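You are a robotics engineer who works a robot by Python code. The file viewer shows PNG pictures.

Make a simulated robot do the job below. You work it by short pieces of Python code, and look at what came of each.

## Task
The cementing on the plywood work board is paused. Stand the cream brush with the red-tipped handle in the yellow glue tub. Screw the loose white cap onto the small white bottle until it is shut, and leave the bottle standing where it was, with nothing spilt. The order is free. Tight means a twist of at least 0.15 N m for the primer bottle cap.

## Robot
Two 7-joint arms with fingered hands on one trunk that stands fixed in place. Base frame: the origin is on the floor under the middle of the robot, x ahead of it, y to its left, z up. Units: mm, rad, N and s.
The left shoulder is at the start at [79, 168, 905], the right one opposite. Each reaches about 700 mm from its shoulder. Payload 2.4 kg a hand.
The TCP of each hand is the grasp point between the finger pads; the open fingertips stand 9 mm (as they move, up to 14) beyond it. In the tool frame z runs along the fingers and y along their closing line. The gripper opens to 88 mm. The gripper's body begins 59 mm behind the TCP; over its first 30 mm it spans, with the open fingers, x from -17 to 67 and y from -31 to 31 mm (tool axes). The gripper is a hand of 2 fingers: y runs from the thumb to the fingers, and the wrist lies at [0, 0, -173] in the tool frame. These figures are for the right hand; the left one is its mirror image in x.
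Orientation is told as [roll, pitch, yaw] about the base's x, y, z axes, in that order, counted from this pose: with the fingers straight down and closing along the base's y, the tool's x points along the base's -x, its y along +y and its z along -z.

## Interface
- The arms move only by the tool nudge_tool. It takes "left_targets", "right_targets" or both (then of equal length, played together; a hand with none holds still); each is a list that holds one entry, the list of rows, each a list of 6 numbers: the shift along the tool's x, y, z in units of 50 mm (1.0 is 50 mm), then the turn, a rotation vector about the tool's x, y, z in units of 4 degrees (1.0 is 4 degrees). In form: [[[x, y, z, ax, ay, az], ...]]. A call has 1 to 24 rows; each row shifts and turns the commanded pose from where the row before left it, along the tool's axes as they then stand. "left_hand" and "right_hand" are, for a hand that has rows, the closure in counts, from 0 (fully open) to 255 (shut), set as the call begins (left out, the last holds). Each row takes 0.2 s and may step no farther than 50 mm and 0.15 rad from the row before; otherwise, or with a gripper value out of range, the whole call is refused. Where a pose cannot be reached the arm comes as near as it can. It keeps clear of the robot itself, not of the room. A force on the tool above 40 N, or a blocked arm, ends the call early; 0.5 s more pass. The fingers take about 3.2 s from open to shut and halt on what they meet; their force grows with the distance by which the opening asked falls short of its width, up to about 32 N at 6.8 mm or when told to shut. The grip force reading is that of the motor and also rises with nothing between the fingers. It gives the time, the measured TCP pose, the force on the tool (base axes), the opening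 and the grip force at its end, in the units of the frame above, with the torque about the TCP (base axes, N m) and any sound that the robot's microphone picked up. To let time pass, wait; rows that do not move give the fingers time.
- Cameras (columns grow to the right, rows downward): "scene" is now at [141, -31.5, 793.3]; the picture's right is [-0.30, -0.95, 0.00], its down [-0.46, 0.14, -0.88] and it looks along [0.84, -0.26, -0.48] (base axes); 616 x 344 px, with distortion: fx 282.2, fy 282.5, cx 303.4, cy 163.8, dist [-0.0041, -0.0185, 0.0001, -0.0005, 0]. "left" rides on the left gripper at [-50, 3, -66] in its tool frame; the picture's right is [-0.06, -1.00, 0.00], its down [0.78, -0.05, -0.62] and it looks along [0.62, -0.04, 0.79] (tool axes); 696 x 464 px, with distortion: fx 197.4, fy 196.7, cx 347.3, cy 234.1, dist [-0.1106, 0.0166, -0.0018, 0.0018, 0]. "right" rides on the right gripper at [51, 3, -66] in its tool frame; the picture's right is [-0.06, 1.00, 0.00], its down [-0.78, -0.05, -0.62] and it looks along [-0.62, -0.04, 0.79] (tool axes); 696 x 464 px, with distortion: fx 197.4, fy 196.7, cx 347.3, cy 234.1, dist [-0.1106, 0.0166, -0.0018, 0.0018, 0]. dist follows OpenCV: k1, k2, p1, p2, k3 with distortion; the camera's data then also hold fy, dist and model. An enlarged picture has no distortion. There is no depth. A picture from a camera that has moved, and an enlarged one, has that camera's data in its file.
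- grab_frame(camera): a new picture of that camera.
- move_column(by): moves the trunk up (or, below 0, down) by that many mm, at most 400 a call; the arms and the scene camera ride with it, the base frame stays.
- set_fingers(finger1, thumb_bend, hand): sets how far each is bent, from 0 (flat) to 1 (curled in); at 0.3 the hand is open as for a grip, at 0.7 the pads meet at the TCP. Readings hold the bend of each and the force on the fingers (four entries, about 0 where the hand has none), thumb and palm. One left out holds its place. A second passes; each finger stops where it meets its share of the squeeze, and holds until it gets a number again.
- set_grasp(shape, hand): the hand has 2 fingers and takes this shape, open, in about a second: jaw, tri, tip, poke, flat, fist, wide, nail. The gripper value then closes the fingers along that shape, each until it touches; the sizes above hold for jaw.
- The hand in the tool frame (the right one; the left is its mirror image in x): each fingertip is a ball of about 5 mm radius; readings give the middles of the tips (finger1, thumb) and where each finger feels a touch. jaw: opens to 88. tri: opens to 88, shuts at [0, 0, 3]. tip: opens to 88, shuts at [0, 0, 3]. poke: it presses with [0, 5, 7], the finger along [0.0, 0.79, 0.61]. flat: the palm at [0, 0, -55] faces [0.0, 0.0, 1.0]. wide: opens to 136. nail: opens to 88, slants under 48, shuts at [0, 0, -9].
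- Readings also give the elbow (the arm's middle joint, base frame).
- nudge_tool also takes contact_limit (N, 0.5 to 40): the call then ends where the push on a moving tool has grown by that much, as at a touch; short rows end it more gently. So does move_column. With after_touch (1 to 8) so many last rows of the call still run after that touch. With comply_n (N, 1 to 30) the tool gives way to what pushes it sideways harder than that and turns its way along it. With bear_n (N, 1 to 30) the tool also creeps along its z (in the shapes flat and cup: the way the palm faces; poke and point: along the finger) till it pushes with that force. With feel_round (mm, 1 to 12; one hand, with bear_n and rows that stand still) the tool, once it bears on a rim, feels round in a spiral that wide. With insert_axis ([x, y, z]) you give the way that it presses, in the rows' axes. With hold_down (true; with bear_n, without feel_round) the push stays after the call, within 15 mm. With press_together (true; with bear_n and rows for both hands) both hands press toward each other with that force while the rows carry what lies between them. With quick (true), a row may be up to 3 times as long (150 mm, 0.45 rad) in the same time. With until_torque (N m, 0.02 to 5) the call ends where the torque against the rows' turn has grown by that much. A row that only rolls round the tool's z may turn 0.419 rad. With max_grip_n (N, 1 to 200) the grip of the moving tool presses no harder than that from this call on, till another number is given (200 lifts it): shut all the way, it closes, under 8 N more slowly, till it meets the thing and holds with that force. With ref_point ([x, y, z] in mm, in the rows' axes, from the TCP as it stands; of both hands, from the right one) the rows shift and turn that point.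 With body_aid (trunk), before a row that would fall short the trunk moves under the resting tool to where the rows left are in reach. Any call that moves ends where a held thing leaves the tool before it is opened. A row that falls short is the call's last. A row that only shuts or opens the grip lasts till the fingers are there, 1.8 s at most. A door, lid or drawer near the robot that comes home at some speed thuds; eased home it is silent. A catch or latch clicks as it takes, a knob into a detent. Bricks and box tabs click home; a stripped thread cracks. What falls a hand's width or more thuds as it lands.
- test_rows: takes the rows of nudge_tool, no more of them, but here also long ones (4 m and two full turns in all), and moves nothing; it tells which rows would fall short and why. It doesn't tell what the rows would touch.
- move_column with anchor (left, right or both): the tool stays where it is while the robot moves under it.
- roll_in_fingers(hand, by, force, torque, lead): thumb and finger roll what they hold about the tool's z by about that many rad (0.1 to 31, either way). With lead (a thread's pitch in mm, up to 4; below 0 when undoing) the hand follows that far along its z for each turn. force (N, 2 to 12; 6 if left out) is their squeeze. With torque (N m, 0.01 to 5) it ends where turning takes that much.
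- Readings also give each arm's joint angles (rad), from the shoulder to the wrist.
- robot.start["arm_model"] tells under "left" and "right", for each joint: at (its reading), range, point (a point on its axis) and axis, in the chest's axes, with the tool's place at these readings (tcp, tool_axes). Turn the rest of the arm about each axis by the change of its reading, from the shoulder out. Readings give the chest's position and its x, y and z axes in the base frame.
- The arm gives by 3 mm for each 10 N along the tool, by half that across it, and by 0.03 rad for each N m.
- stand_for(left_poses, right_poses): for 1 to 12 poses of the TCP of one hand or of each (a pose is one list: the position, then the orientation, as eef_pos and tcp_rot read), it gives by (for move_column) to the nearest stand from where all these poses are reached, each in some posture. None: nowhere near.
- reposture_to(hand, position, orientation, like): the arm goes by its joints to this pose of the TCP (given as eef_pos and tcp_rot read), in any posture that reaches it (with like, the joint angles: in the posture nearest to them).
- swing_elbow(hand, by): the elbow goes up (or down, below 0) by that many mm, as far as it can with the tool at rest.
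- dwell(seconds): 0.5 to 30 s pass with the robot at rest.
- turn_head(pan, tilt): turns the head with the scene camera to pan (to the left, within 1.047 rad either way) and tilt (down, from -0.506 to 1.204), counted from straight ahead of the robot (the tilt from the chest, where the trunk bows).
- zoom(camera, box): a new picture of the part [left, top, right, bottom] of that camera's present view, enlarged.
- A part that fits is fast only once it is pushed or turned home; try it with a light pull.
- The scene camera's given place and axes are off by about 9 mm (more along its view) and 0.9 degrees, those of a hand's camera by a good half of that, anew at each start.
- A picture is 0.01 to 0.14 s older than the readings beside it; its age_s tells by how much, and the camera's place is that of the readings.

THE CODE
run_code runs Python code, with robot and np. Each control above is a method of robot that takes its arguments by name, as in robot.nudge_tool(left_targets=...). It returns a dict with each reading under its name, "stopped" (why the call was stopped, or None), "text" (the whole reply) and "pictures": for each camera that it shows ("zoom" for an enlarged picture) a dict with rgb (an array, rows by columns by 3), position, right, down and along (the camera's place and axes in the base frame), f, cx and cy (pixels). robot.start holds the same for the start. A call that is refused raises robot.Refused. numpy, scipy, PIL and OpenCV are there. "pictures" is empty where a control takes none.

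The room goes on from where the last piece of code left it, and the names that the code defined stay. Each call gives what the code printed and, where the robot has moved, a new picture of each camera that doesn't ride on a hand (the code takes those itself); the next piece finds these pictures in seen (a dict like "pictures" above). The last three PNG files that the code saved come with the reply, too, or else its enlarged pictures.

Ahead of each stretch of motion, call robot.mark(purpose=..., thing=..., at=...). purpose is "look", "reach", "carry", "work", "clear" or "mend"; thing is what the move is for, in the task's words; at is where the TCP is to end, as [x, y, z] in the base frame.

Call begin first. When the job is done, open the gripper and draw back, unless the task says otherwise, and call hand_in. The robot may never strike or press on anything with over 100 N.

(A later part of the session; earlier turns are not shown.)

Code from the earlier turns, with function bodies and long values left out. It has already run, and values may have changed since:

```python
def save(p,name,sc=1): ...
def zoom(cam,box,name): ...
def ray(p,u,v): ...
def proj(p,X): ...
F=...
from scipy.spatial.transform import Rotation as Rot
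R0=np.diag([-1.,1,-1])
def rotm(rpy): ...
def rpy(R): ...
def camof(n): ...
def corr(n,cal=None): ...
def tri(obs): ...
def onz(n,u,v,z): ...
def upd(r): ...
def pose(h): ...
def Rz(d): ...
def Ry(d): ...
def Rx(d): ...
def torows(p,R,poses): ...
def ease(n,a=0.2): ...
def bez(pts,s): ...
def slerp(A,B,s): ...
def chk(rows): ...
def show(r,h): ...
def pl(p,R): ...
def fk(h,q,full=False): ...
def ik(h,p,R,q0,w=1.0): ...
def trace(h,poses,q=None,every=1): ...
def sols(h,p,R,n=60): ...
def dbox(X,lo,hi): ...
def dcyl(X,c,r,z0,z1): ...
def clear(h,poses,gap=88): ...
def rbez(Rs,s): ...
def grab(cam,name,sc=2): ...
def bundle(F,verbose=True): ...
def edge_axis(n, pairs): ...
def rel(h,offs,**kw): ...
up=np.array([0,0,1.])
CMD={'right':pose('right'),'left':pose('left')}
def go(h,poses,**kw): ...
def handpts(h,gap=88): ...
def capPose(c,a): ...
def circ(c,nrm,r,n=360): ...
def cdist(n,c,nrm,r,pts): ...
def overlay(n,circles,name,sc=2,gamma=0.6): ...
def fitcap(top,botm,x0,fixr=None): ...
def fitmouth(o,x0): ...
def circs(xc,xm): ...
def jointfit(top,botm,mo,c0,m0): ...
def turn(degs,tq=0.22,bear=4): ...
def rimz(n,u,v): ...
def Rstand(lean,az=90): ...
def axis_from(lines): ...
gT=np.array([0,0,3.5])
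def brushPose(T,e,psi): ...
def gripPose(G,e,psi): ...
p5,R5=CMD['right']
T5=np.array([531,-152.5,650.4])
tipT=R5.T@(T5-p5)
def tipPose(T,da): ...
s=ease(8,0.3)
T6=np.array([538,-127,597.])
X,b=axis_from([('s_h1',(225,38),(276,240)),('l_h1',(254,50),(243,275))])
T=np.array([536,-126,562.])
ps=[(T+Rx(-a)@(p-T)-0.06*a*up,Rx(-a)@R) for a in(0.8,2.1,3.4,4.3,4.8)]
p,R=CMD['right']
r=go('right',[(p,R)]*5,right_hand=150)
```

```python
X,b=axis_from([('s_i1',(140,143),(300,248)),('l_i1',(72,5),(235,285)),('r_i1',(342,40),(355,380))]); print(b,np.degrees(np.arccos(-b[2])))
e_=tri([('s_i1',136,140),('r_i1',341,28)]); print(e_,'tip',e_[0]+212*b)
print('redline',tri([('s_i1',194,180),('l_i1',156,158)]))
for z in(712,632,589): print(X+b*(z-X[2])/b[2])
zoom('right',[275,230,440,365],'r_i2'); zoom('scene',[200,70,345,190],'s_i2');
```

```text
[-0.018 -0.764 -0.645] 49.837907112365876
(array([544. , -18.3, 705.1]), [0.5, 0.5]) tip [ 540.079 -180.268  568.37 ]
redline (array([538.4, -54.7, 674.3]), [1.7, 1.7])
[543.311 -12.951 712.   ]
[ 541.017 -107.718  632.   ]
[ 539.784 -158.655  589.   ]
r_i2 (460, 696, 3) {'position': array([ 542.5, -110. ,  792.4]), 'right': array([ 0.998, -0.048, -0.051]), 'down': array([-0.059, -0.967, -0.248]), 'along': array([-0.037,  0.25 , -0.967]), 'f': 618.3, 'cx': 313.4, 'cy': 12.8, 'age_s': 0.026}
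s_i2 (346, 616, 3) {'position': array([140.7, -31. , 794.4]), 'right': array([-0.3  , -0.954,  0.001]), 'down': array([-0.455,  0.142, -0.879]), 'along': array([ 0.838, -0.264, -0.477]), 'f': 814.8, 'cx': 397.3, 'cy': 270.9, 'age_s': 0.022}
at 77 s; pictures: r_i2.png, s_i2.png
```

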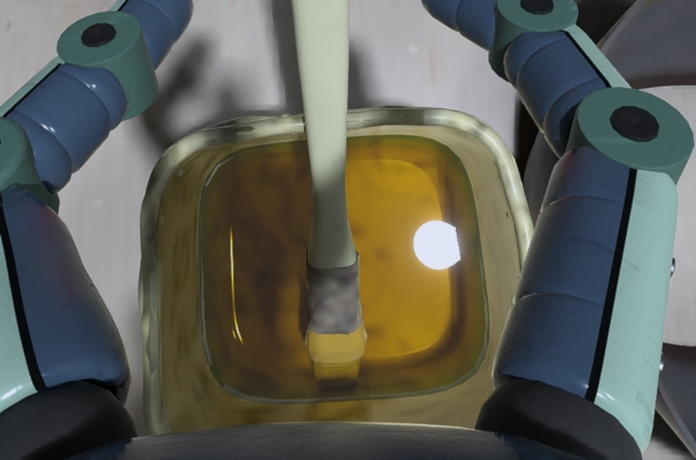

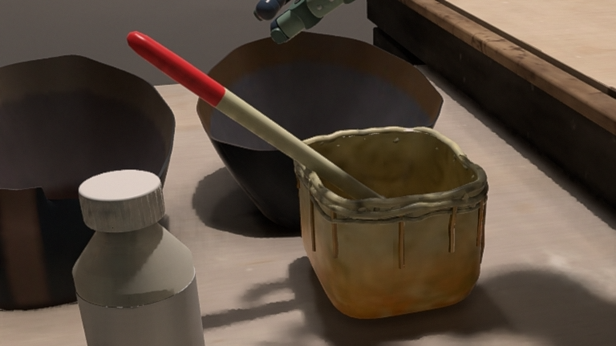

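```python
bL=b.copy(); XL=X.copy()
endL=XL+bL*((e_[0]-XL)@bL); G=endL+58*bL; print(G)
def Rfing(a): return Rx(a)@Rz(-90)@R0     # fingers a degrees from straight down toward +y
Rr=Rfing(16); print(Rr[:,2])
p,R=CMD['right']; tg=G-Rr@np.array([0,0,3.0]); n=9; s=ease(n,0.25)
ps=list(zip(bez([p,tg-25*Rr[:,2],tg],s),slerp(R,Rr,np.r_[ease(n-2,0.2),1,1])))
chk(torows(p,R,ps)); clear('right',ps,36)
t=robot.test_rows(right_targets=[torows(p,R,ps)])['text']; print(t)
if 'every row' in t:
    robot.mark(purpose='mend',thing='cream brush with the red-tipped handle',at=[float(v) for v in tg])
    r=go('right',ps)
    zoom('right',[230,100,470,370],'r_j1'); zoom('scene',[195,55,345,160],'s_j1'); zoom('left',[320,0,480,140],'l_j1');
```

```text
[542.081 -63.775 669.095]
[ 0.     0.276 -0.961]
9 rows; max step 6.8 mm 0.112 rad
{'bottle': (55, 8), 'shoeL': (187, 8), 'board': (103, 8), 'tub': (40, 8), 'strip': (154, 0), 'bench': (160, 0), 'block': (196, 0), 'shoesB': (13, 8), 'dome': (154, 0)}
every row is in reach
right fingertips at the last pose, as now bent (base frame): [[565.0, -64.0, 669.0], [518.0, -64.0, 669.0]]
9 rows; max step 6.8 mm 0.112 rad
stopped: None t 78.9
  right_eef_pos [541.6, -65.2, 672.0]
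  right_tcp_rot [-0.005, 0.277, -1.578]
  right_wrist_force [0.9, 0.2, -0.2]
  right_ft_torque [-0.01, 0.0, -0.03]
  right_finger_gap 35.7
  right_grasp_force 0.1
  right_shape jaw
  right_bend [0.54, 0.54]
  right_finger forces [0.0, 0.0, 0.0, 0.1, 0.0, 0.0]
  right_fingertips [[-0.5, 23.1, 3.3], [0.1, -24.6, 2.5]]
  right_joint angles [1.787, 0.415, -1.799, 1.14, 1.876, -1.169, 0.653]
  right_elbow [340.0, -252.6, 893.7]
  right joints allow a turn about the tool's z of [2.443, -3.665]
  trunk travel left (down, up) [-140.0, 710.0]
  chest position [64.0, -0.5, 910.0]
  chest axes [[0.9705, 0.0, -0.2411], [0.0, 1.0, 0.0002], [0.2411, -0.0001, 0.9705]]
  head pan, tilt [-0.304, 0.494]
  err [-0.5 -0.6  0. ] [-0.13  0.28 -0.33]
r_j1 (460, 696, 3) {'position': array([545.3, -34.9, 748.1]), 'right': array([ 0.998, -0.064, -0.018]), 'down': array([-0.052, -0.922,  0.382]), 'along': array([-0.042, -0.381, -0.924]), 'f': 302.3, 'cx': 344.1, 'cy': 226.5, 'age_s': 0.041}
s_j1 (346, 616, 3) {'position': array([140.9, -30.7, 794. ]), 'right': array([-0.3  , -0.954,  0.001]), 'down': array([-0.455,  0.142, -0.879]), 'along': array([ 0.838, -0.264, -0.477]), 'f': 930.3, 'cx': 418.2, 'cy': 359.1, 'age_s': 0.038}
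l_j1 (460, 696, 3) {'position': array([344.4,  62.9, 671.7]), 'right': array([-0.525, -0.849,  0.066]), 'down': array([-0.627,  0.334, -0.704]), 'along': array([ 0.575, -0.41 , -0.708]), 'f': 491.4, 'cx': 191.4, 'cy': 701.0, 'age_s': 0.032}
at 79 s; pictures: scene, r_j1.png, s_j1.png, l_j1.png
```

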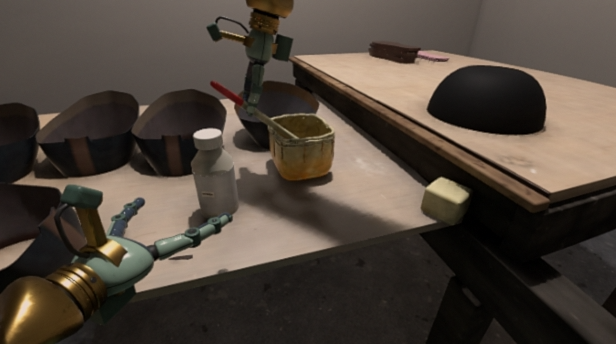

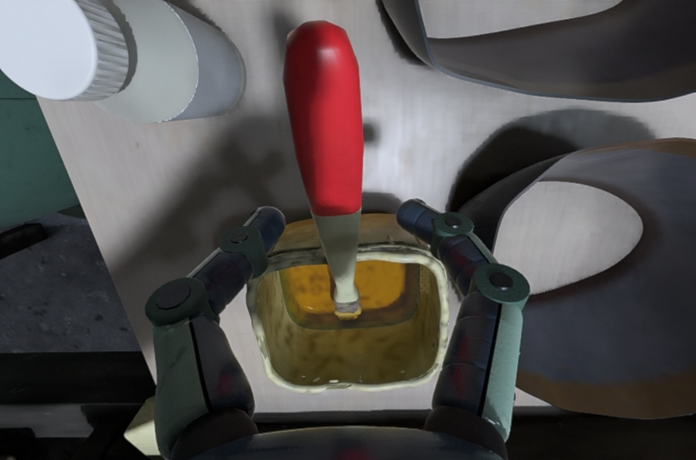

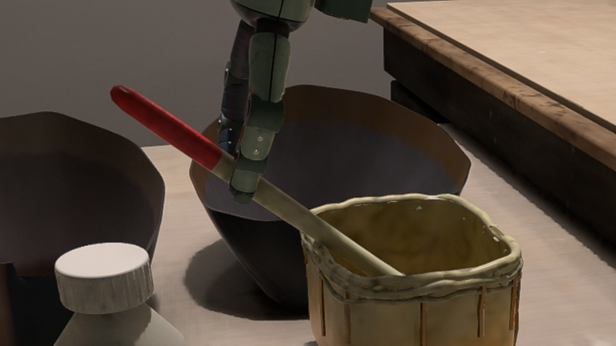

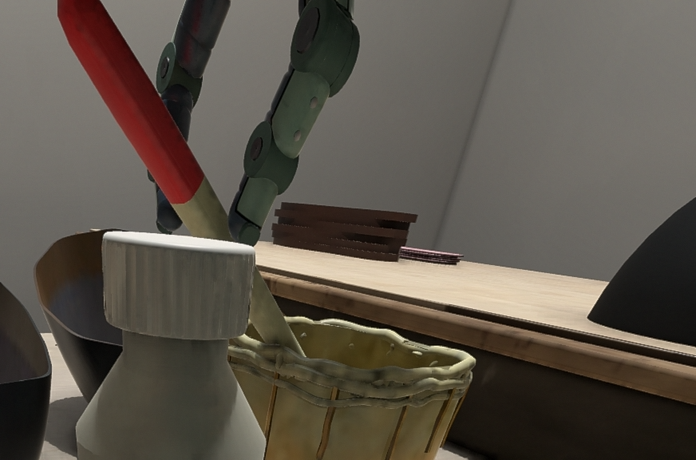

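```python
p,R=CMD['right']
r=go('right',[(p,R)]*6,right_hand=255,max_grip_n=14)
zoom('right',[230,100,470,370],'r_j2'); zoom('scene',[195,55,345,160],'s_j2'); zoom('right',[275,215,425,335],'r_j3');
```

```text
6 rows; max step 0.0 mm 0.0 rad
stopped: None t 81.5
  right_eef_pos [541.6, -65.2, 672.2]
  right_tcp_rot [-0.005, 0.277, -1.578]
  right_wrist_force [-0.1, 0.1, -1.0]
  right_mean force [-0.12, -0.14, 0.06]
  right_ft_torque [0.01, 0.01, 0.01]
  right_finger_gap 11.6
  right_grasp_force 14.0
  right_shape jaw
  right_bend [0.65, 0.65]
  right_finger forces [13.7, 0.1, 0.0, 0.1, 13.6, 0.0]
  right_fingertips [[-0.6, 11.3, 3.7], [-0.5, -9.1, 1.9]]
  right_touch [[0.6, 8.0, 3.9], [-0.4, -6.6, 3.4]]
  right_joint angles [1.787, 0.415, -1.799, 1.141, 1.876, -1.168, 0.651]
  right_elbow [337.1, -253.3, 894.0]
  right joints allow a turn about the tool's z of [2.443, -3.665]
  trunk travel left (down, up) [-140.0, 710.0]
  chest position [64.0, -0.5, 910.0]
  chest axes [[0.9705, 0.0, -0.2411], [0.0, 1.0, 0.0002], [0.2411, -0.0001, 0.9705]]
  head pan, tilt [-0.304, 0.494]
  err [-0.5 -0.6  0.2] [-0.13  0.28 -0.33]
r_j2 (460, 696, 3) {'position': array([545.3, -35. , 748.3]), 'right': array([ 0.998, -0.064, -0.018]), 'down': array([-0.052, -0.923,  0.382]), 'along': array([-0.041, -0.38 , -0.924]), 'f': 302.3, 'cx': 344.1, 'cy': 226.5, 'age_s': 0.031}
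s_j2 (346, 616, 3) {'position': array([140.9, -30.7, 794. ]), 'right': array([-0.3  , -0.954,  0.001]), 'down': array([-0.455,  0.142, -0.879]), 'along': array([ 0.838, -0.264, -0.477]), 'f': 930.3, 'cx': 418.2, 'cy': 359.1, 'age_s': 0.028}
r_j3 (460, 696, 3) {'position': array([545.3, -35. , 748.3]), 'right': array([ 0.998, -0.064, -0.018]), 'down': array([-0.052, -0.923,  0.382]), 'along': array([-0.041, -0.38 , -0.924]), 'f': 720.3, 'cx': 338.3, 'cy': 70.7, 'age_s': 0.031}
at 82 s; pictures: scene, r_j2.png, s_j2.png, r_j3.png
```

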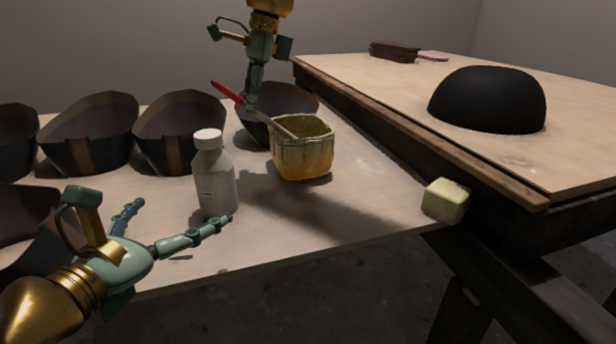

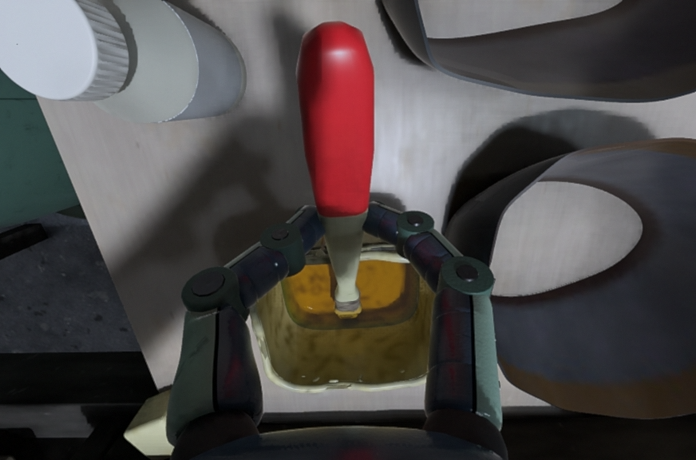

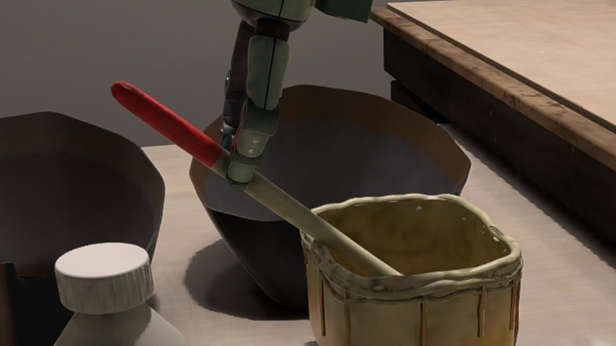

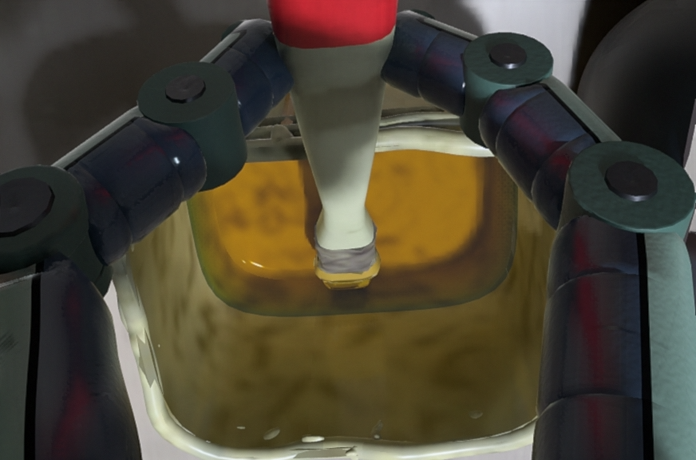

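```python
Tm=tri([('r_j3',347,288),('r_i2',338,385)]); print('tip',Tm)
X,b=axis_from([('s_j2',(116,88),(385,272)),('r_j2',(337,40),(348,312))]); print(b,np.degrees(np.arccos(-b[2])),[X+b*(z-X[2])/b[2] for z in(669,632,568)])
print('end now',tri([('s_j2',112,86),('r_j2',337,28)]))
# length from the first stand
Xh,bh=axis_from([('s_h1',(225,38),(276,240)),('l_h1',(254,50),(243,275))])
def online(n,u,v,X,b):
    o,d=ray(corr(n),u,v); t=np.linalg.lstsq(np.c_[b,-d],o-X,rcond=None)[0]; return X+b*t[0]
eh=online('s_h1',224,33.5,Xh,bh); en=online('s_j2',111.5,85,X,b); print('end first',eh,'tip first',eh+212*bh,'end now',en,'tip now',en+212*b)
print('rim',[onz('r_j3',u,v,631) for u,v in[(400,149),(290,158),(330,444)]],'glue',onz('r_j3',340,316,589))
print('rim i2',[onz('r_i2',u,v,631) for u,v in[(370,124),(290,132)]],'glue',onz('r_i2',370,137,589),onz('r_i2',340,400,589))
```

```text
tip (array([ 538.3, -183.2,  572.8]), [0.3, 0.3])
[-0.04  -0.766 -0.641] 50.12326814331921 [array([544.499, -63.095, 669.   ]), array([ 542.184, -107.323,  632.   ]), array([ 538.18 , -183.824,  568.   ])]
end now (array([546.9, -18.1, 706.4]), [0.2, 0.2])
end first [538.217 -83.16  771.278] tip first [ 535.505 -124.778  563.421] end now [546.868 -17.829 706.869] tip now [ 538.365 -180.301  570.947]
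rim [array([ 554.1, -100.7,  631. ]), array([ 531.4, -101.5,  631. ]), array([ 534. , -183.3,  631. ])] glue [ 536.1 -180.2  589. ]
rim i2 [array([ 553.1, -100.8,  631. ]), array([ 530.7, -101.8,  631. ])] glue [ 554.6 -102.4  589. ] [ 539.5 -182.5  589. ]
at 82 s; pictures: none, as the robot has not moved
```

```python
p7,R7=CMD['right']; T7=en+212*b; b7=b.copy(); tipT=R7.T@(T7-p7)
def rotto(a,c):
    v=np.cross(a,c); s_=np.linalg.norm(v); return Rot.from_rotvec(v/max(s_,1e-9)*np.arctan2(s_,a@c)).as_matrix()
th7=np.degrees(np.arctan2(-b7[1],-b7[2])); h7=(-101.3-T7[1]-(632-T7[2])*np.tan(np.radians(th7)))*np.cos(np.radians(th7)); print(th7,h7)
ps=[]
for a in ease(12,0.25):
    th=np.radians(th7+(8.5-th7)*a); zt=T7[2]+(567.5-T7[2])*a; hh=h7+(6.2-h7)*min(1,a*4)
    T=np.array([T7[0]+(540-T7[0])*a,-101.3-hh/np.cos(th)-(632-zt)*np.tan(th),zt])
    bb=np.array([b7[0]*(1-a),-np.sin(th),-np.cos(th)]); bb/=np.linalg.norm(bb)
    R=rotto(b7,bb)@R7; ps.append((T-R@tipT,R)); print(T.round(1),end=' ')
t=robot.test_rows(right_targets=[torows(p7,R7,ps)])['text']; print(t)
if 'every row' in t:
    robot.mark(purpose='mend',thing='cream brush with the red-tipped handle',at=[float(v) for v in ps[-1][0]+[0,2.5,-4]])
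    r=go('right',ps)
    zoom('right',[290,200,410,320],'r_k1'); zoom('scene',[225,20,345,150],'s_k1'); zoom('left',[340,0,480,130],'l_k1');
```

```text
50.08470379163286 3.8643643721685925
[ 538.4 -178.6  570.9] [ 538.5 -173.7  570.7] [ 538.6 -166.5  570.4] [ 538.8 -158.6  570. ] [ 539.  -150.7  569.6] [ 539.2 -143.6  569.2] [ 539.4 -137.1  568.8] [ 539.5 -131.1  568.5] [ 539.7 -125.4  568.1] [ 539.9 -120.8  567.8] [ 540.  -118.1  567.6] [ 540.  -117.2  567.5] every row is in reach
right fingertips at the last pose, as now bent (base frame): [[548.0, -96.0, 718.0], [528.0, -96.0, 718.0]]
12 rows; max step 7.7 mm 0.081 rad
stopped: None t 84.3
  right_eef_pos [537.8, -98.4, 719.0]
  right_tcp_rot [0.086, 1.003, -1.511]
  right_wrist_force [0.2, -0.3, 0.3]
  right_ft_torque [0.01, -0.03, -0.02]
  right_finger_gap 11.6
  right_grasp_force 14.4
  right_shape jaw
  right_bend [0.66, 0.65]
  right_finger forces [13.5, 0.0, 0.1, 0.0, 13.5, 0.1]
  right_fingertips [[-0.6, 11.3, 3.7], [-0.5, -9.1, 1.9]]
  right_touch [[-0.2, 8.7, 3.5], [-0.1, -6.5, 3.5]]
  right_joint angles [1.508, 0.71, -1.384, 1.157, 2.354, -1.114, 0.119]
  right_elbow [291.5, -323.7, 848.6]
  right joints allow a turn about the tool's z of [3.142, -3.142]
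  trunk travel left (down, up) [-140.0, 710.0]
  chest position [63.7, -1.0, 910.4]
  chest axes [[0.9706, 0.0001, -0.2406], [0.0, 1.0, 0.0006], [0.2406, -0.0006, 0.9706]]
  head pan, tilt [-0.304, 0.494]
  err [ 0.3 -0.7 -0.9] [-0.02 -0.24 -0.21]
r_k1 (460, 696, 3) {'position': array([ 536.7, -127. ,  796.7]), 'right': array([ 0.999, -0.044, -0.007]), 'down': array([-0.044, -0.943, -0.33 ]), 'along': array([ 0.008,  0.33 , -0.944]), 'f': 731.9, 'cx': 337.9, 'cy': 128.4, 'age_s': 0.037}
s_k1 (346, 616, 3) {'position': array([140.7, -31.1, 794.4]), 'right': array([-0.3  , -0.954,  0.001]), 'down': array([-0.455,  0.142, -0.879]), 'along': array([ 0.838, -0.264, -0.477]), 'f': 750.2, 'cx': 356.8, 'cy': 383.1, 'age_s': 0.034}
l_k1 (460, 696, 3) {'position': array([344.4,  62.6, 671.7]), 'right': array([-0.525, -0.849,  0.065]), 'down': array([-0.627,  0.334, -0.703]), 'along': array([ 0.575, -0.41 , -0.708]), 'f': 521.4, 'cx': 150.8, 'cy': 743.9, 'age_s': 0.027}
at 84 s; pictures: scene, r_k1.png, s_k1.png, l_k1.png
```

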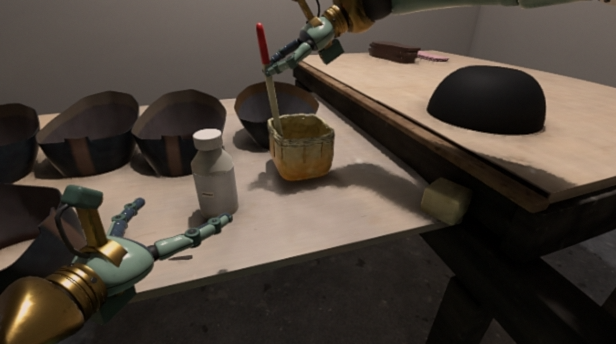

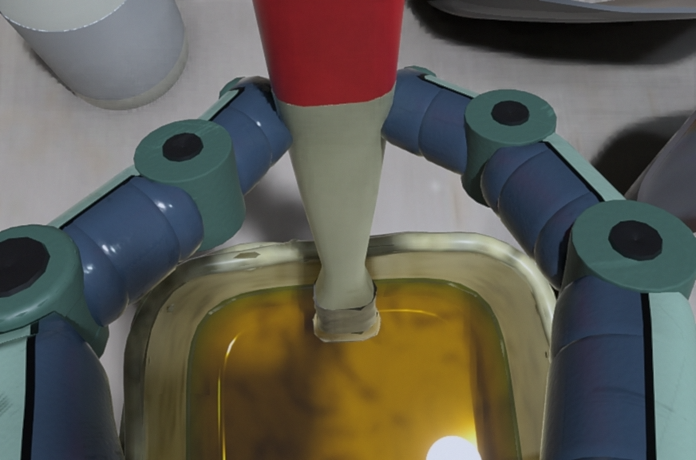

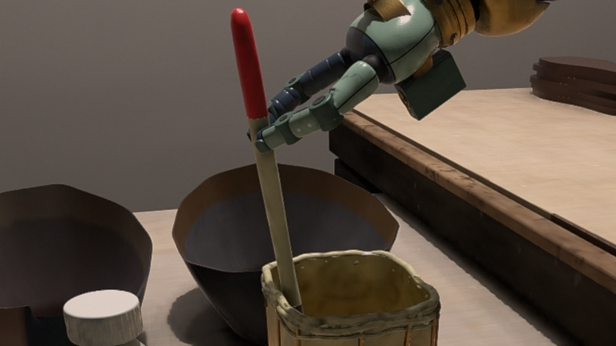

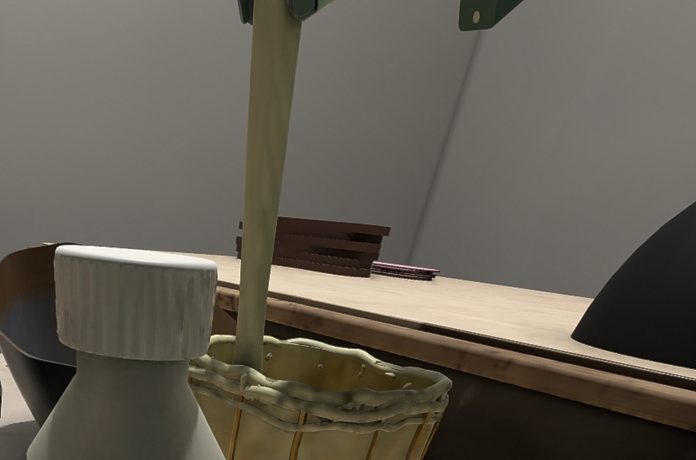

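```python
X,b=axis_from([('s_k1',(240.5,18),(290,292)),('l_k1',(275,30),(249,350)),('r_k1',(333,100),(346,320))]); print(b,np.degrees(np.arccos(-b[2])),[X+b*(z-X[2])/b[2] for z in(718,632,567)])
X2,b2=axis_from([('s_k1',(240.5,18),(290,292)),('l_k1',(275,30),(249,350))]); print(b2,[X2+b2*(z-X2[2])/b2[2] for z in(718,632,567)])
X3,b3=axis_from([('s_k1',(240.5,18),(290,292)),('r_k1',(333,100),(346,320))]); print(b3,[X3+b3*(z-X3[2])/b3[2] for z in(718,632,567)])
ek=online('s_k1',239,8,X3,b3); print(ek,ek+212*b3)
zoom('scene',[250,90,310,140],'s_k2'); zoom('left',[365,70,425,110],'l_k2');
```

```text
[ 0.007 -0.134 -0.991] 7.719712609140998 [array([539.147, -94.962, 718.   ]), array([ 539.785, -106.602,  632.   ]), array([ 540.267, -115.4  ,  567.   ])]
[-0.013 -0.126 -0.992] [array([537.731, -94.376, 718.   ]), array([ 536.624, -105.295,  632.   ]), array([ 535.788, -113.548,  567.   ])]
[ 0.011 -0.13  -0.992] [array([539.386, -94.635, 718.   ]), array([ 540.319, -105.872,  632.   ]), array([ 541.023, -114.365,  567.   ])]
[538.755 -87.03  776.202] [ 541.034 -114.495  566.001]
s_k2 (346, 616, 3) {'position': array([140.7, -31.1, 794.4]), 'right': array([-0.3  , -0.954,  0.001]), 'down': array([-0.455,  0.142, -0.879]), 'along': array([ 0.838, -0.264, -0.477]), 'f': 1955.7, 'cx': 470.1, 'cy': 511.1, 'age_s': 0.034}
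l_k2 (460, 696, 3) {'position': array([344.4,  62.6, 671.7]), 'right': array([-0.525, -0.849,  0.065]), 'down': array([-0.627,  0.334, -0.703]), 'along': array([ 0.575, -0.41 , -0.708]), 'f': 1786.6, 'cx': -120.3, 'cy': 1636.1, 'age_s': 0.027}
at 84 s; pictures: s_k2.png, l_k2.png
```

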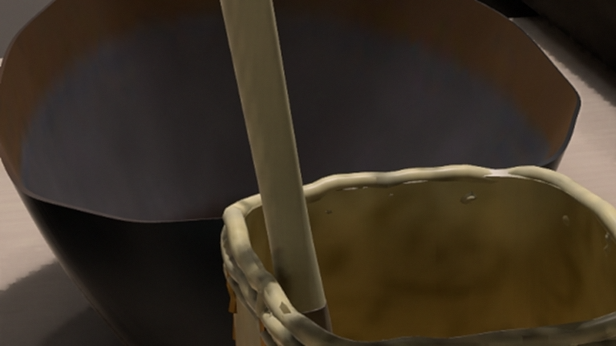

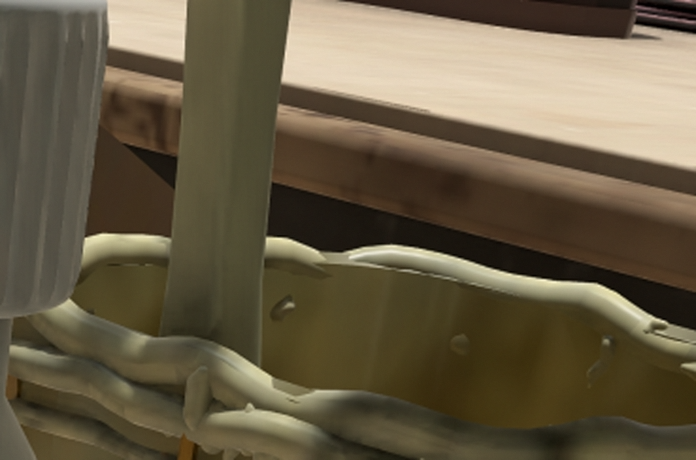

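```python
p,R=CMD['right']
r=go('right',[(p+[0,min(0.4,0.2*z),-z],R) for z in(0.8,1.6,2.2,2.8,3.4,4.0,4.6,5.2)],contact_limit=1.5)
zoom('scene',[225,20,345,150],'s_m0')
if r['stopped']:
    p,R=CMD['right']
    robot.mark(purpose='clear',thing='cream brush with the red-tipped handle',at=[float(v) for v in p-90*R[:,2]])
    r=go('right',[(p,R)]*5,right_hand=178)
zoom('right',[230,100,470,370],'r_m1'); zoom('scene',[225,20,345,150],'s_m1');
```

```text
8 rows; max step 0.8 mm 0.0 rad
stopped: stopped in row 8 (right hand): the force on the tool changed by as much as was asked; the commanded pose now lies on the row's line, as far along as the tool got t 86.7
  right_eef_pos [537.8, -99.4, 715.6]
  right_tcp_rot [0.083, 1.001, -1.511]
  right_wrist_force [0.7, 0.2, 0.8]
  right_ft_torque [0.0, 0.03, -0.01]
  right_finger_gap 11.6
  right_grasp_force 13.7
  right_shape jaw
  right_bend [0.66, 0.65]
  right_finger forces [13.7, 0.1, 0.1, 0.1, 13.7, 0.1]
  right_fingertips [[-0.6, 11.3, 3.7], [-0.5, -9.1, 1.9]]
  right_touch [[0.4, 8.2, 3.0], [-0.6, -6.6, 3.6]]
  right_joint angles [1.499, 0.709, -1.381, 1.15, 2.353, -1.114, 0.112]
  right_elbow [292.2, -323.8, 843.2]
  right joints allow a turn about the tool's z of [3.142, -3.142]
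  trunk travel left (down, up) [-140.0, 710.0]
  chest position [63.6, -0.9, 910.4]
  chest axes [[0.9707, 0.0001, -0.2405], [0.0, 1.0, 0.0006], [0.2405, -0.0006, 0.9707]]
  head pan, tilt [-0.304, 0.494]
  stopped in row 8 (right hand) the force on the tool changed by as much as was asked; the commanded pose now lies on the row's line, as far along as the tool got
  err [ 0.3 -2.1  0.9] [-0.14 -0.16 -0.06]
s_m0 (346, 616, 3) {'position': array([140.6, -31.1, 794.4]), 'right': array([-0.299, -0.954,  0.001]), 'down': array([-0.455,  0.142, -0.879]), 'along': array([ 0.839, -0.264, -0.477]), 'f': 750.2, 'cx': 356.8, 'cy': 383.1, 'age_s': 0.031}
5 rows; max step 0.0 mm 0.0 rad
stopped: None t 88.5
  right_eef_pos [537.8, -99.4, 715.4]
  right_tcp_rot [0.083, 1.001, -1.511]
  right_wrist_force [0.6, -0.5, -0.2]
  right_mean force [0.0, 0.04, 0.36]
  right_ft_torque [0.0, -0.06, 0.01]
  right_finger_gap 26.4
  right_grasp_force 0.1
  right_shape jaw
  right_bend [0.58, 0.58]
  right_finger forces [0.0, 0.1, 0.0, 0.0, 0.0, 0.1]
  right_fingertips [[-0.5, 17.9, 3.6], [-0.3, -19.3, 3.2]]
  right_joint angles [1.499, 0.709, -1.382, 1.15, 2.353, -1.114, 0.112]
  right_elbow [292.2, -323.8, 843.2]
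  right joints allow a turn about the tool's z of [3.142, -3.142]
  trunk travel left (down, up) [-140.0, 710.0]
  chest position [63.7, -1.0, 910.4]
  chest axes [[0.9706, 0.0001, -0.2406], [0.0, 1.0, 0.0006], [0.2406, -0.0006, 0.9706]]
  head pan, tilt [-0.304, 0.494]
  err [ 0.   0.  -0.2] [0. 0. 0.]
r_m1 (460, 696, 3) {'position': array([ 537.1, -128.1,  792.4]), 'right': array([ 0.999, -0.047, -0.006]), 'down': array([-0.046, -0.943, -0.33 ]), 'along': array([ 0.01 ,  0.33 , -0.944]), 'f': 302.3, 'cx': 344.1, 'cy': 226.5, 'age_s': 0.044}
s_m1 (346, 616, 3) {'position': array([140.7, -31.1, 794.4]), 'right': array([-0.3  , -0.954,  0.001]), 'down': array([-0.455,  0.142, -0.879]), 'along': array([ 0.839, -0.264, -0.477]), 'f': 750.2, 'cx': 356.8, 'cy': 383.1, 'age_s': 0.041}
at 88 s; pictures: scene, s_m0.png, r_m1.png, s_m1.png
```

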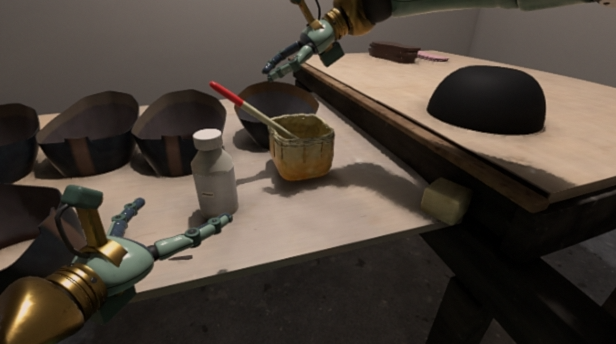

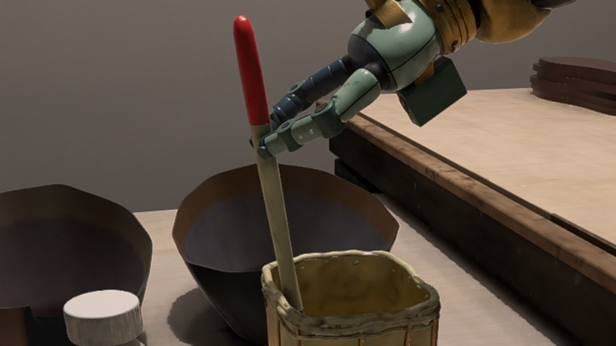

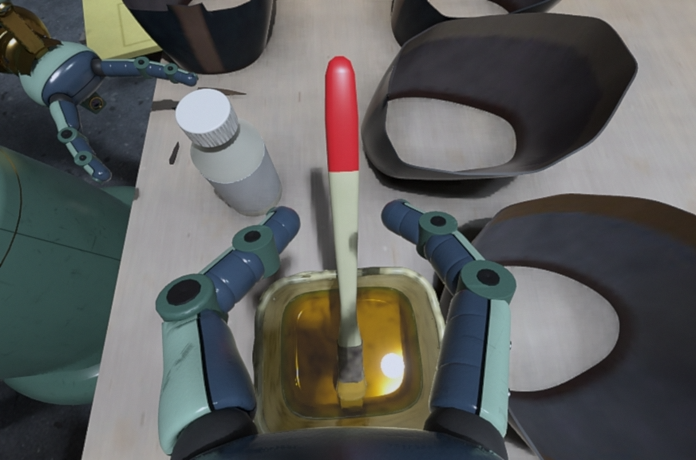

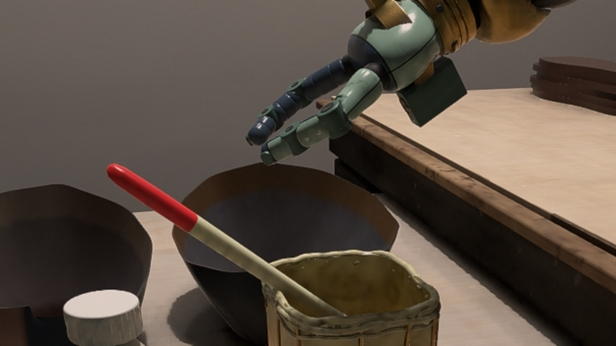

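```python
zoom('right',[275,230,440,365],'r_m2'); zoom('left',[320,0,480,140],'l_m2'); zoom('scene',[195,55,345,160],'s_m2')
X,b=axis_from([('s_m1',(113,171),(336,312)),('r_m1',(340,70),(351,390))]); print(b,np.degrees(np.arccos(-b[2])),[X+b*(z-X[2])/b[2] for z in(669,632)])
em=online('s_m1',107,167.5,X,b); print(em,em+212*b)
```

```text
r_m2 (460, 696, 3) {'position': array([ 537.1, -128.1,  792.4]), 'right': array([ 0.999, -0.047, -0.006]), 'down': array([-0.046, -0.943, -0.33 ]), 'along': array([ 0.01 ,  0.33 , -0.944]), 'f': 618.3, 'cx': 313.4, 'cy': 12.8, 'age_s': 0.044}
l_m2 (460, 696, 3) {'position': array([344.4,  62.6, 671.7]), 'right': array([-0.525, -0.849,  0.065]), 'down': array([-0.627,  0.334, -0.703]), 'along': array([ 0.575, -0.41 , -0.708]), 'f': 491.4, 'cx': 191.4, 'cy': 701.0, 'age_s': 0.034}
s_m2 (346, 616, 3) {'position': array([140.7, -31.1, 794.4]), 'right': array([-0.3  , -0.954,  0.001]), 'down': array([-0.455,  0.142, -0.879]), 'along': array([ 0.839, -0.264, -0.477]), 'f': 930.3, 'cx': 418.2, 'cy': 359.1, 'age_s': 0.041}
[-0.008 -0.786 -0.618] 51.808671090419686 [array([541.929, -63.495, 669.   ]), array([ 541.458, -110.525,  632.   ])]
[542.398 -16.747 705.777] [ 540.728 -183.36   574.7  ]
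at 88 s; pictures: r_m2.png, l_m2.png, s_m2.png
```

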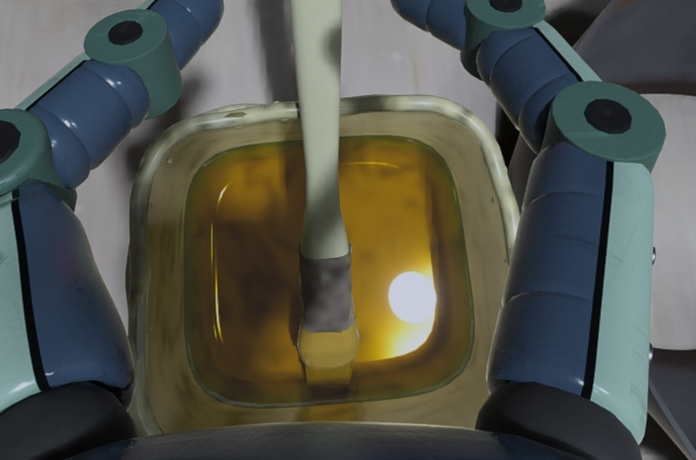

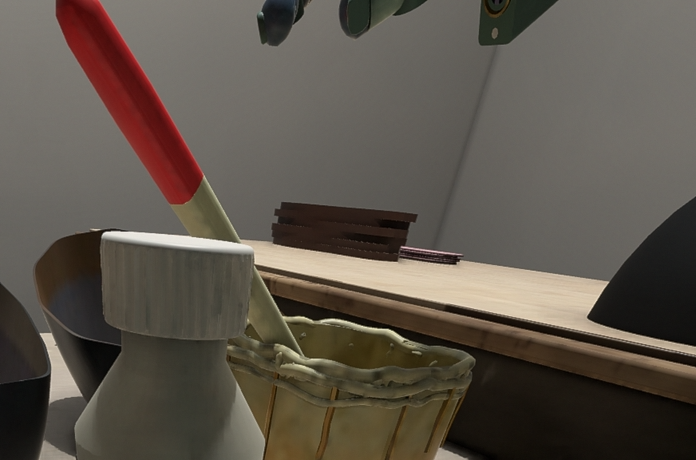

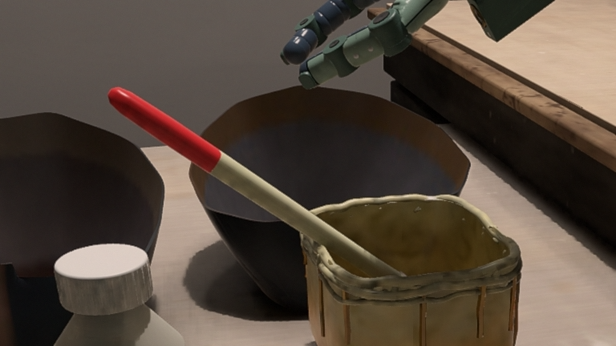

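```python
p,R=CMD['right']; pl_,Rl_=CMD['left']; s=ease(10,0.3)
endR=np.array([470,-190,800.])
psR=[(x,R) for x in bez([p,p-70*R[:,2]+15*up,endR],s)]
psL=[(x,Rl_) for x in bez([pl_,pl_+[-40,5,35]],s)]
clear('right',psR); clear('left',psL)
rr,rl=torows(p,R,psR),torows(pl_,Rl_,psL)
t=robot.test_rows(right_targets=[rr],left_targets=[rl])['text']; print(t)
if 'every row' in t:
    robot.mark(purpose='clear',thing='cream brush with the red-tipped handle',at=[float(v) for v in endR])
    r=upd(robot.nudge_tool(right_targets=[rr],left_targets=[rl],right_hand=0,left_hand=0)); print(r['text'])
    zoom('scene',[195,55,345,160],'s_n1'); zoom('right',[220,100,520,330],'r_n1'); zoom('left',[280,30,480,240],'l_n1')
```

```text
{'bottle': (86, 0), 'shoeL': (236, 0), 'board': (148, 0), 'tub': (74, 0), 'strip': (136, 0), 'bench': (141, 0), 'block': (185, 0), 'shoesB': (66, 0), 'dome': (125, 2)}
{'bottle': (58, 0), 'shoeL': (28, 0), 'board': (36, 0), 'tub': (135, 0), 'strip': (279, 0), 'bench': (297, 0), 'block': (236, 0), 'shoesB': (128, 0), 'dome': (341, 0)}
every row is in reach
left fingertips at the last pose, as now bent (base frame): [[381.0, 73.0, 649.0], [328.0, -10.0, 649.0]]
right fingertips at the last pose, as now bent (base frame): [[488.0, -185.0, 798.0], [451.0, -186.0, 797.0]]
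time: 91.6
left_eef_pos: [352.3, 33.2, 649.4]
left_tcp_rot: [-0.028, -1.449, -0.534]
left_wrist_force: [0.1, 0.5, -0.7]
left_ft_torque: [-0.02, 0.01, 0.01]
left_finger_gap: 87.3
left_grasp_force: 0.1
left_shape: jaw
left_bend: [0.3, 0.3]
left_finger forces: [0.1, 0.0, 0.0, 0.0, 0.0, 0.0]
left_fingertips: [[0.1, 48.7, 3.2], [-0.1, -49.9, 2.9]]
left_joint angles: [-0.271, 0.215, -0.309, 2.271, -2.512, 0.326, -2.166]
left_elbow: [-28.2, 215.6, 659.6]
right_eef_pos: [470.1, -188.6, 799.8]
right_tcp_rot: [0.083, 1.001, -1.511]
right_wrist_force: [-0.2, -0.1, -0.4]
right_ft_torque: [-0.03, 0.02, -0.04]
right_finger_gap: 88.2
right_grasp_force: 0.0
right_shape: jaw
right_bend: [0.3, 0.29]
right_finger forces: [0.1, 0.1, 0.0, 0.0, 0.0, 0.0]
right_fingertips: [[0.5, 48.1, 4.4], [-0.4, -48.9, 2.9]]
right_joint angles: [1.567, 1.114, -1.274, 1.506, 2.402, -1.265, 0.237]
right_elbow: [217.0, -402.3, 880.7]
left joints allow a turn about the tool's z of: [1.222, -1.222]
right joints allow a turn about the tool's z of: [2.967, -3.316]
trunk travel left (down, up): [-140.0, 710.0]
chest position: [61.8, -1.4, 910.3]
chest axes: [[0.9708, 0.0002, -0.24], [0.0, 1.0, 0.001], [0.24, -0.001, 0.9708]]
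head pan, tilt: [-0.304, 0.494]
s_n1 (346, 616, 3) {'position': array([140.2, -31.4, 794.5]), 'right': array([-0.3  , -0.954, -0.   ]), 'down': array([-0.455,  0.143, -0.879]), 'along': array([ 0.839, -0.263, -0.477]), 'f': 930.3, 'cx': 418.2, 'cy': 359.1, 'age_s': 0.022}
r_n1 (460, 696, 3) {'position': array([ 469. , -217.5,  876.9]), 'right': array([ 0.999, -0.045, -0.005]), 'down': array([-0.044, -0.943, -0.331]), 'along': array([ 0.01 ,  0.33 , -0.944]), 'f': 345.4, 'cx': 299.3, 'cy': 269.0, 'age_s': 0.025}
l_n1 (460, 696, 3) {'position': array([305. ,  69. , 707.4]), 'right': array([-0.525, -0.849,  0.065]), 'down': array([-0.628,  0.334, -0.703]), 'along': array([ 0.575, -0.409, -0.708]), 'f': 367.2, 'cx': 275.6, 'cy': 447.7, 'age_s': 0.049}
at 92 s; pictures: scene, s_n1.png, r_n1.png, l_n1.png
```

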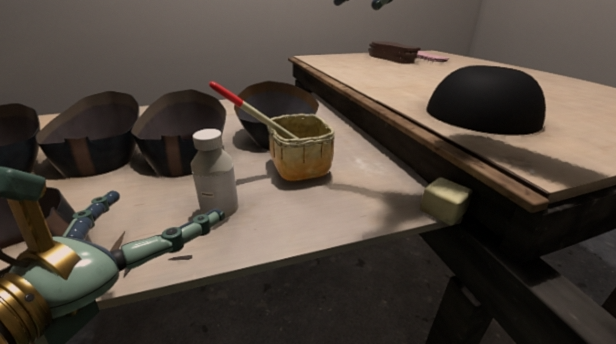

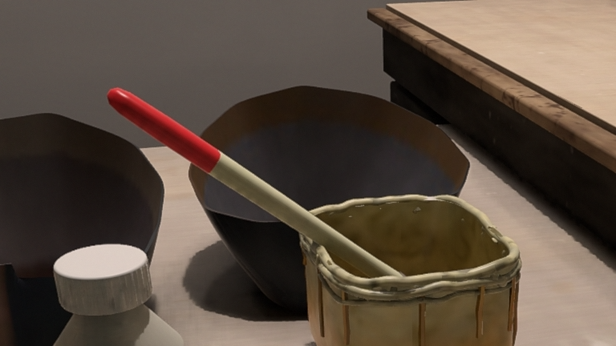

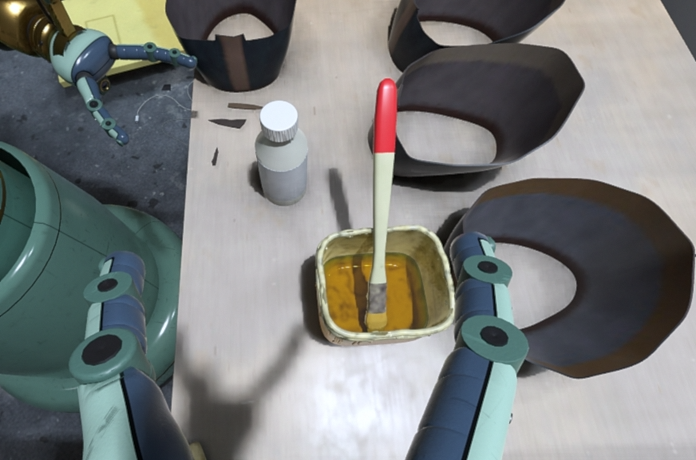

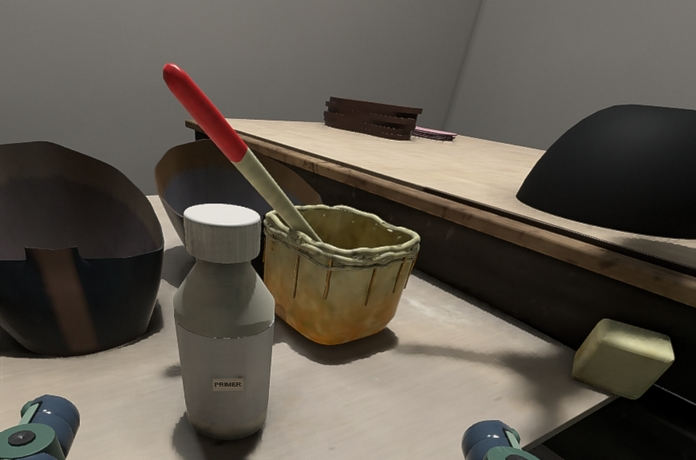

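```python
print(tri([('s_n1',101,262),('r_n1',279,115),('l_n1',222,215)]),'start mouth',tri(F['mouth'])[0])
X,b=axis_from([('s_n1',(114,95),(385,274)),('l_n1',(172,72),(310,236)),('r_n1',(387,90),(377,320))]); print(np.degrees(np.arccos(-b[2])))
```

```text
(array([463.8,  -7.5, 664.2]), [0.7, 0.9, 0.2]) start mouth [465.3  -8.1 662.1]
50.39732851469472
at 92 s; pictures: none, as the robot has not moved
```

Request:
hand_in()

```text
Handed in.
```

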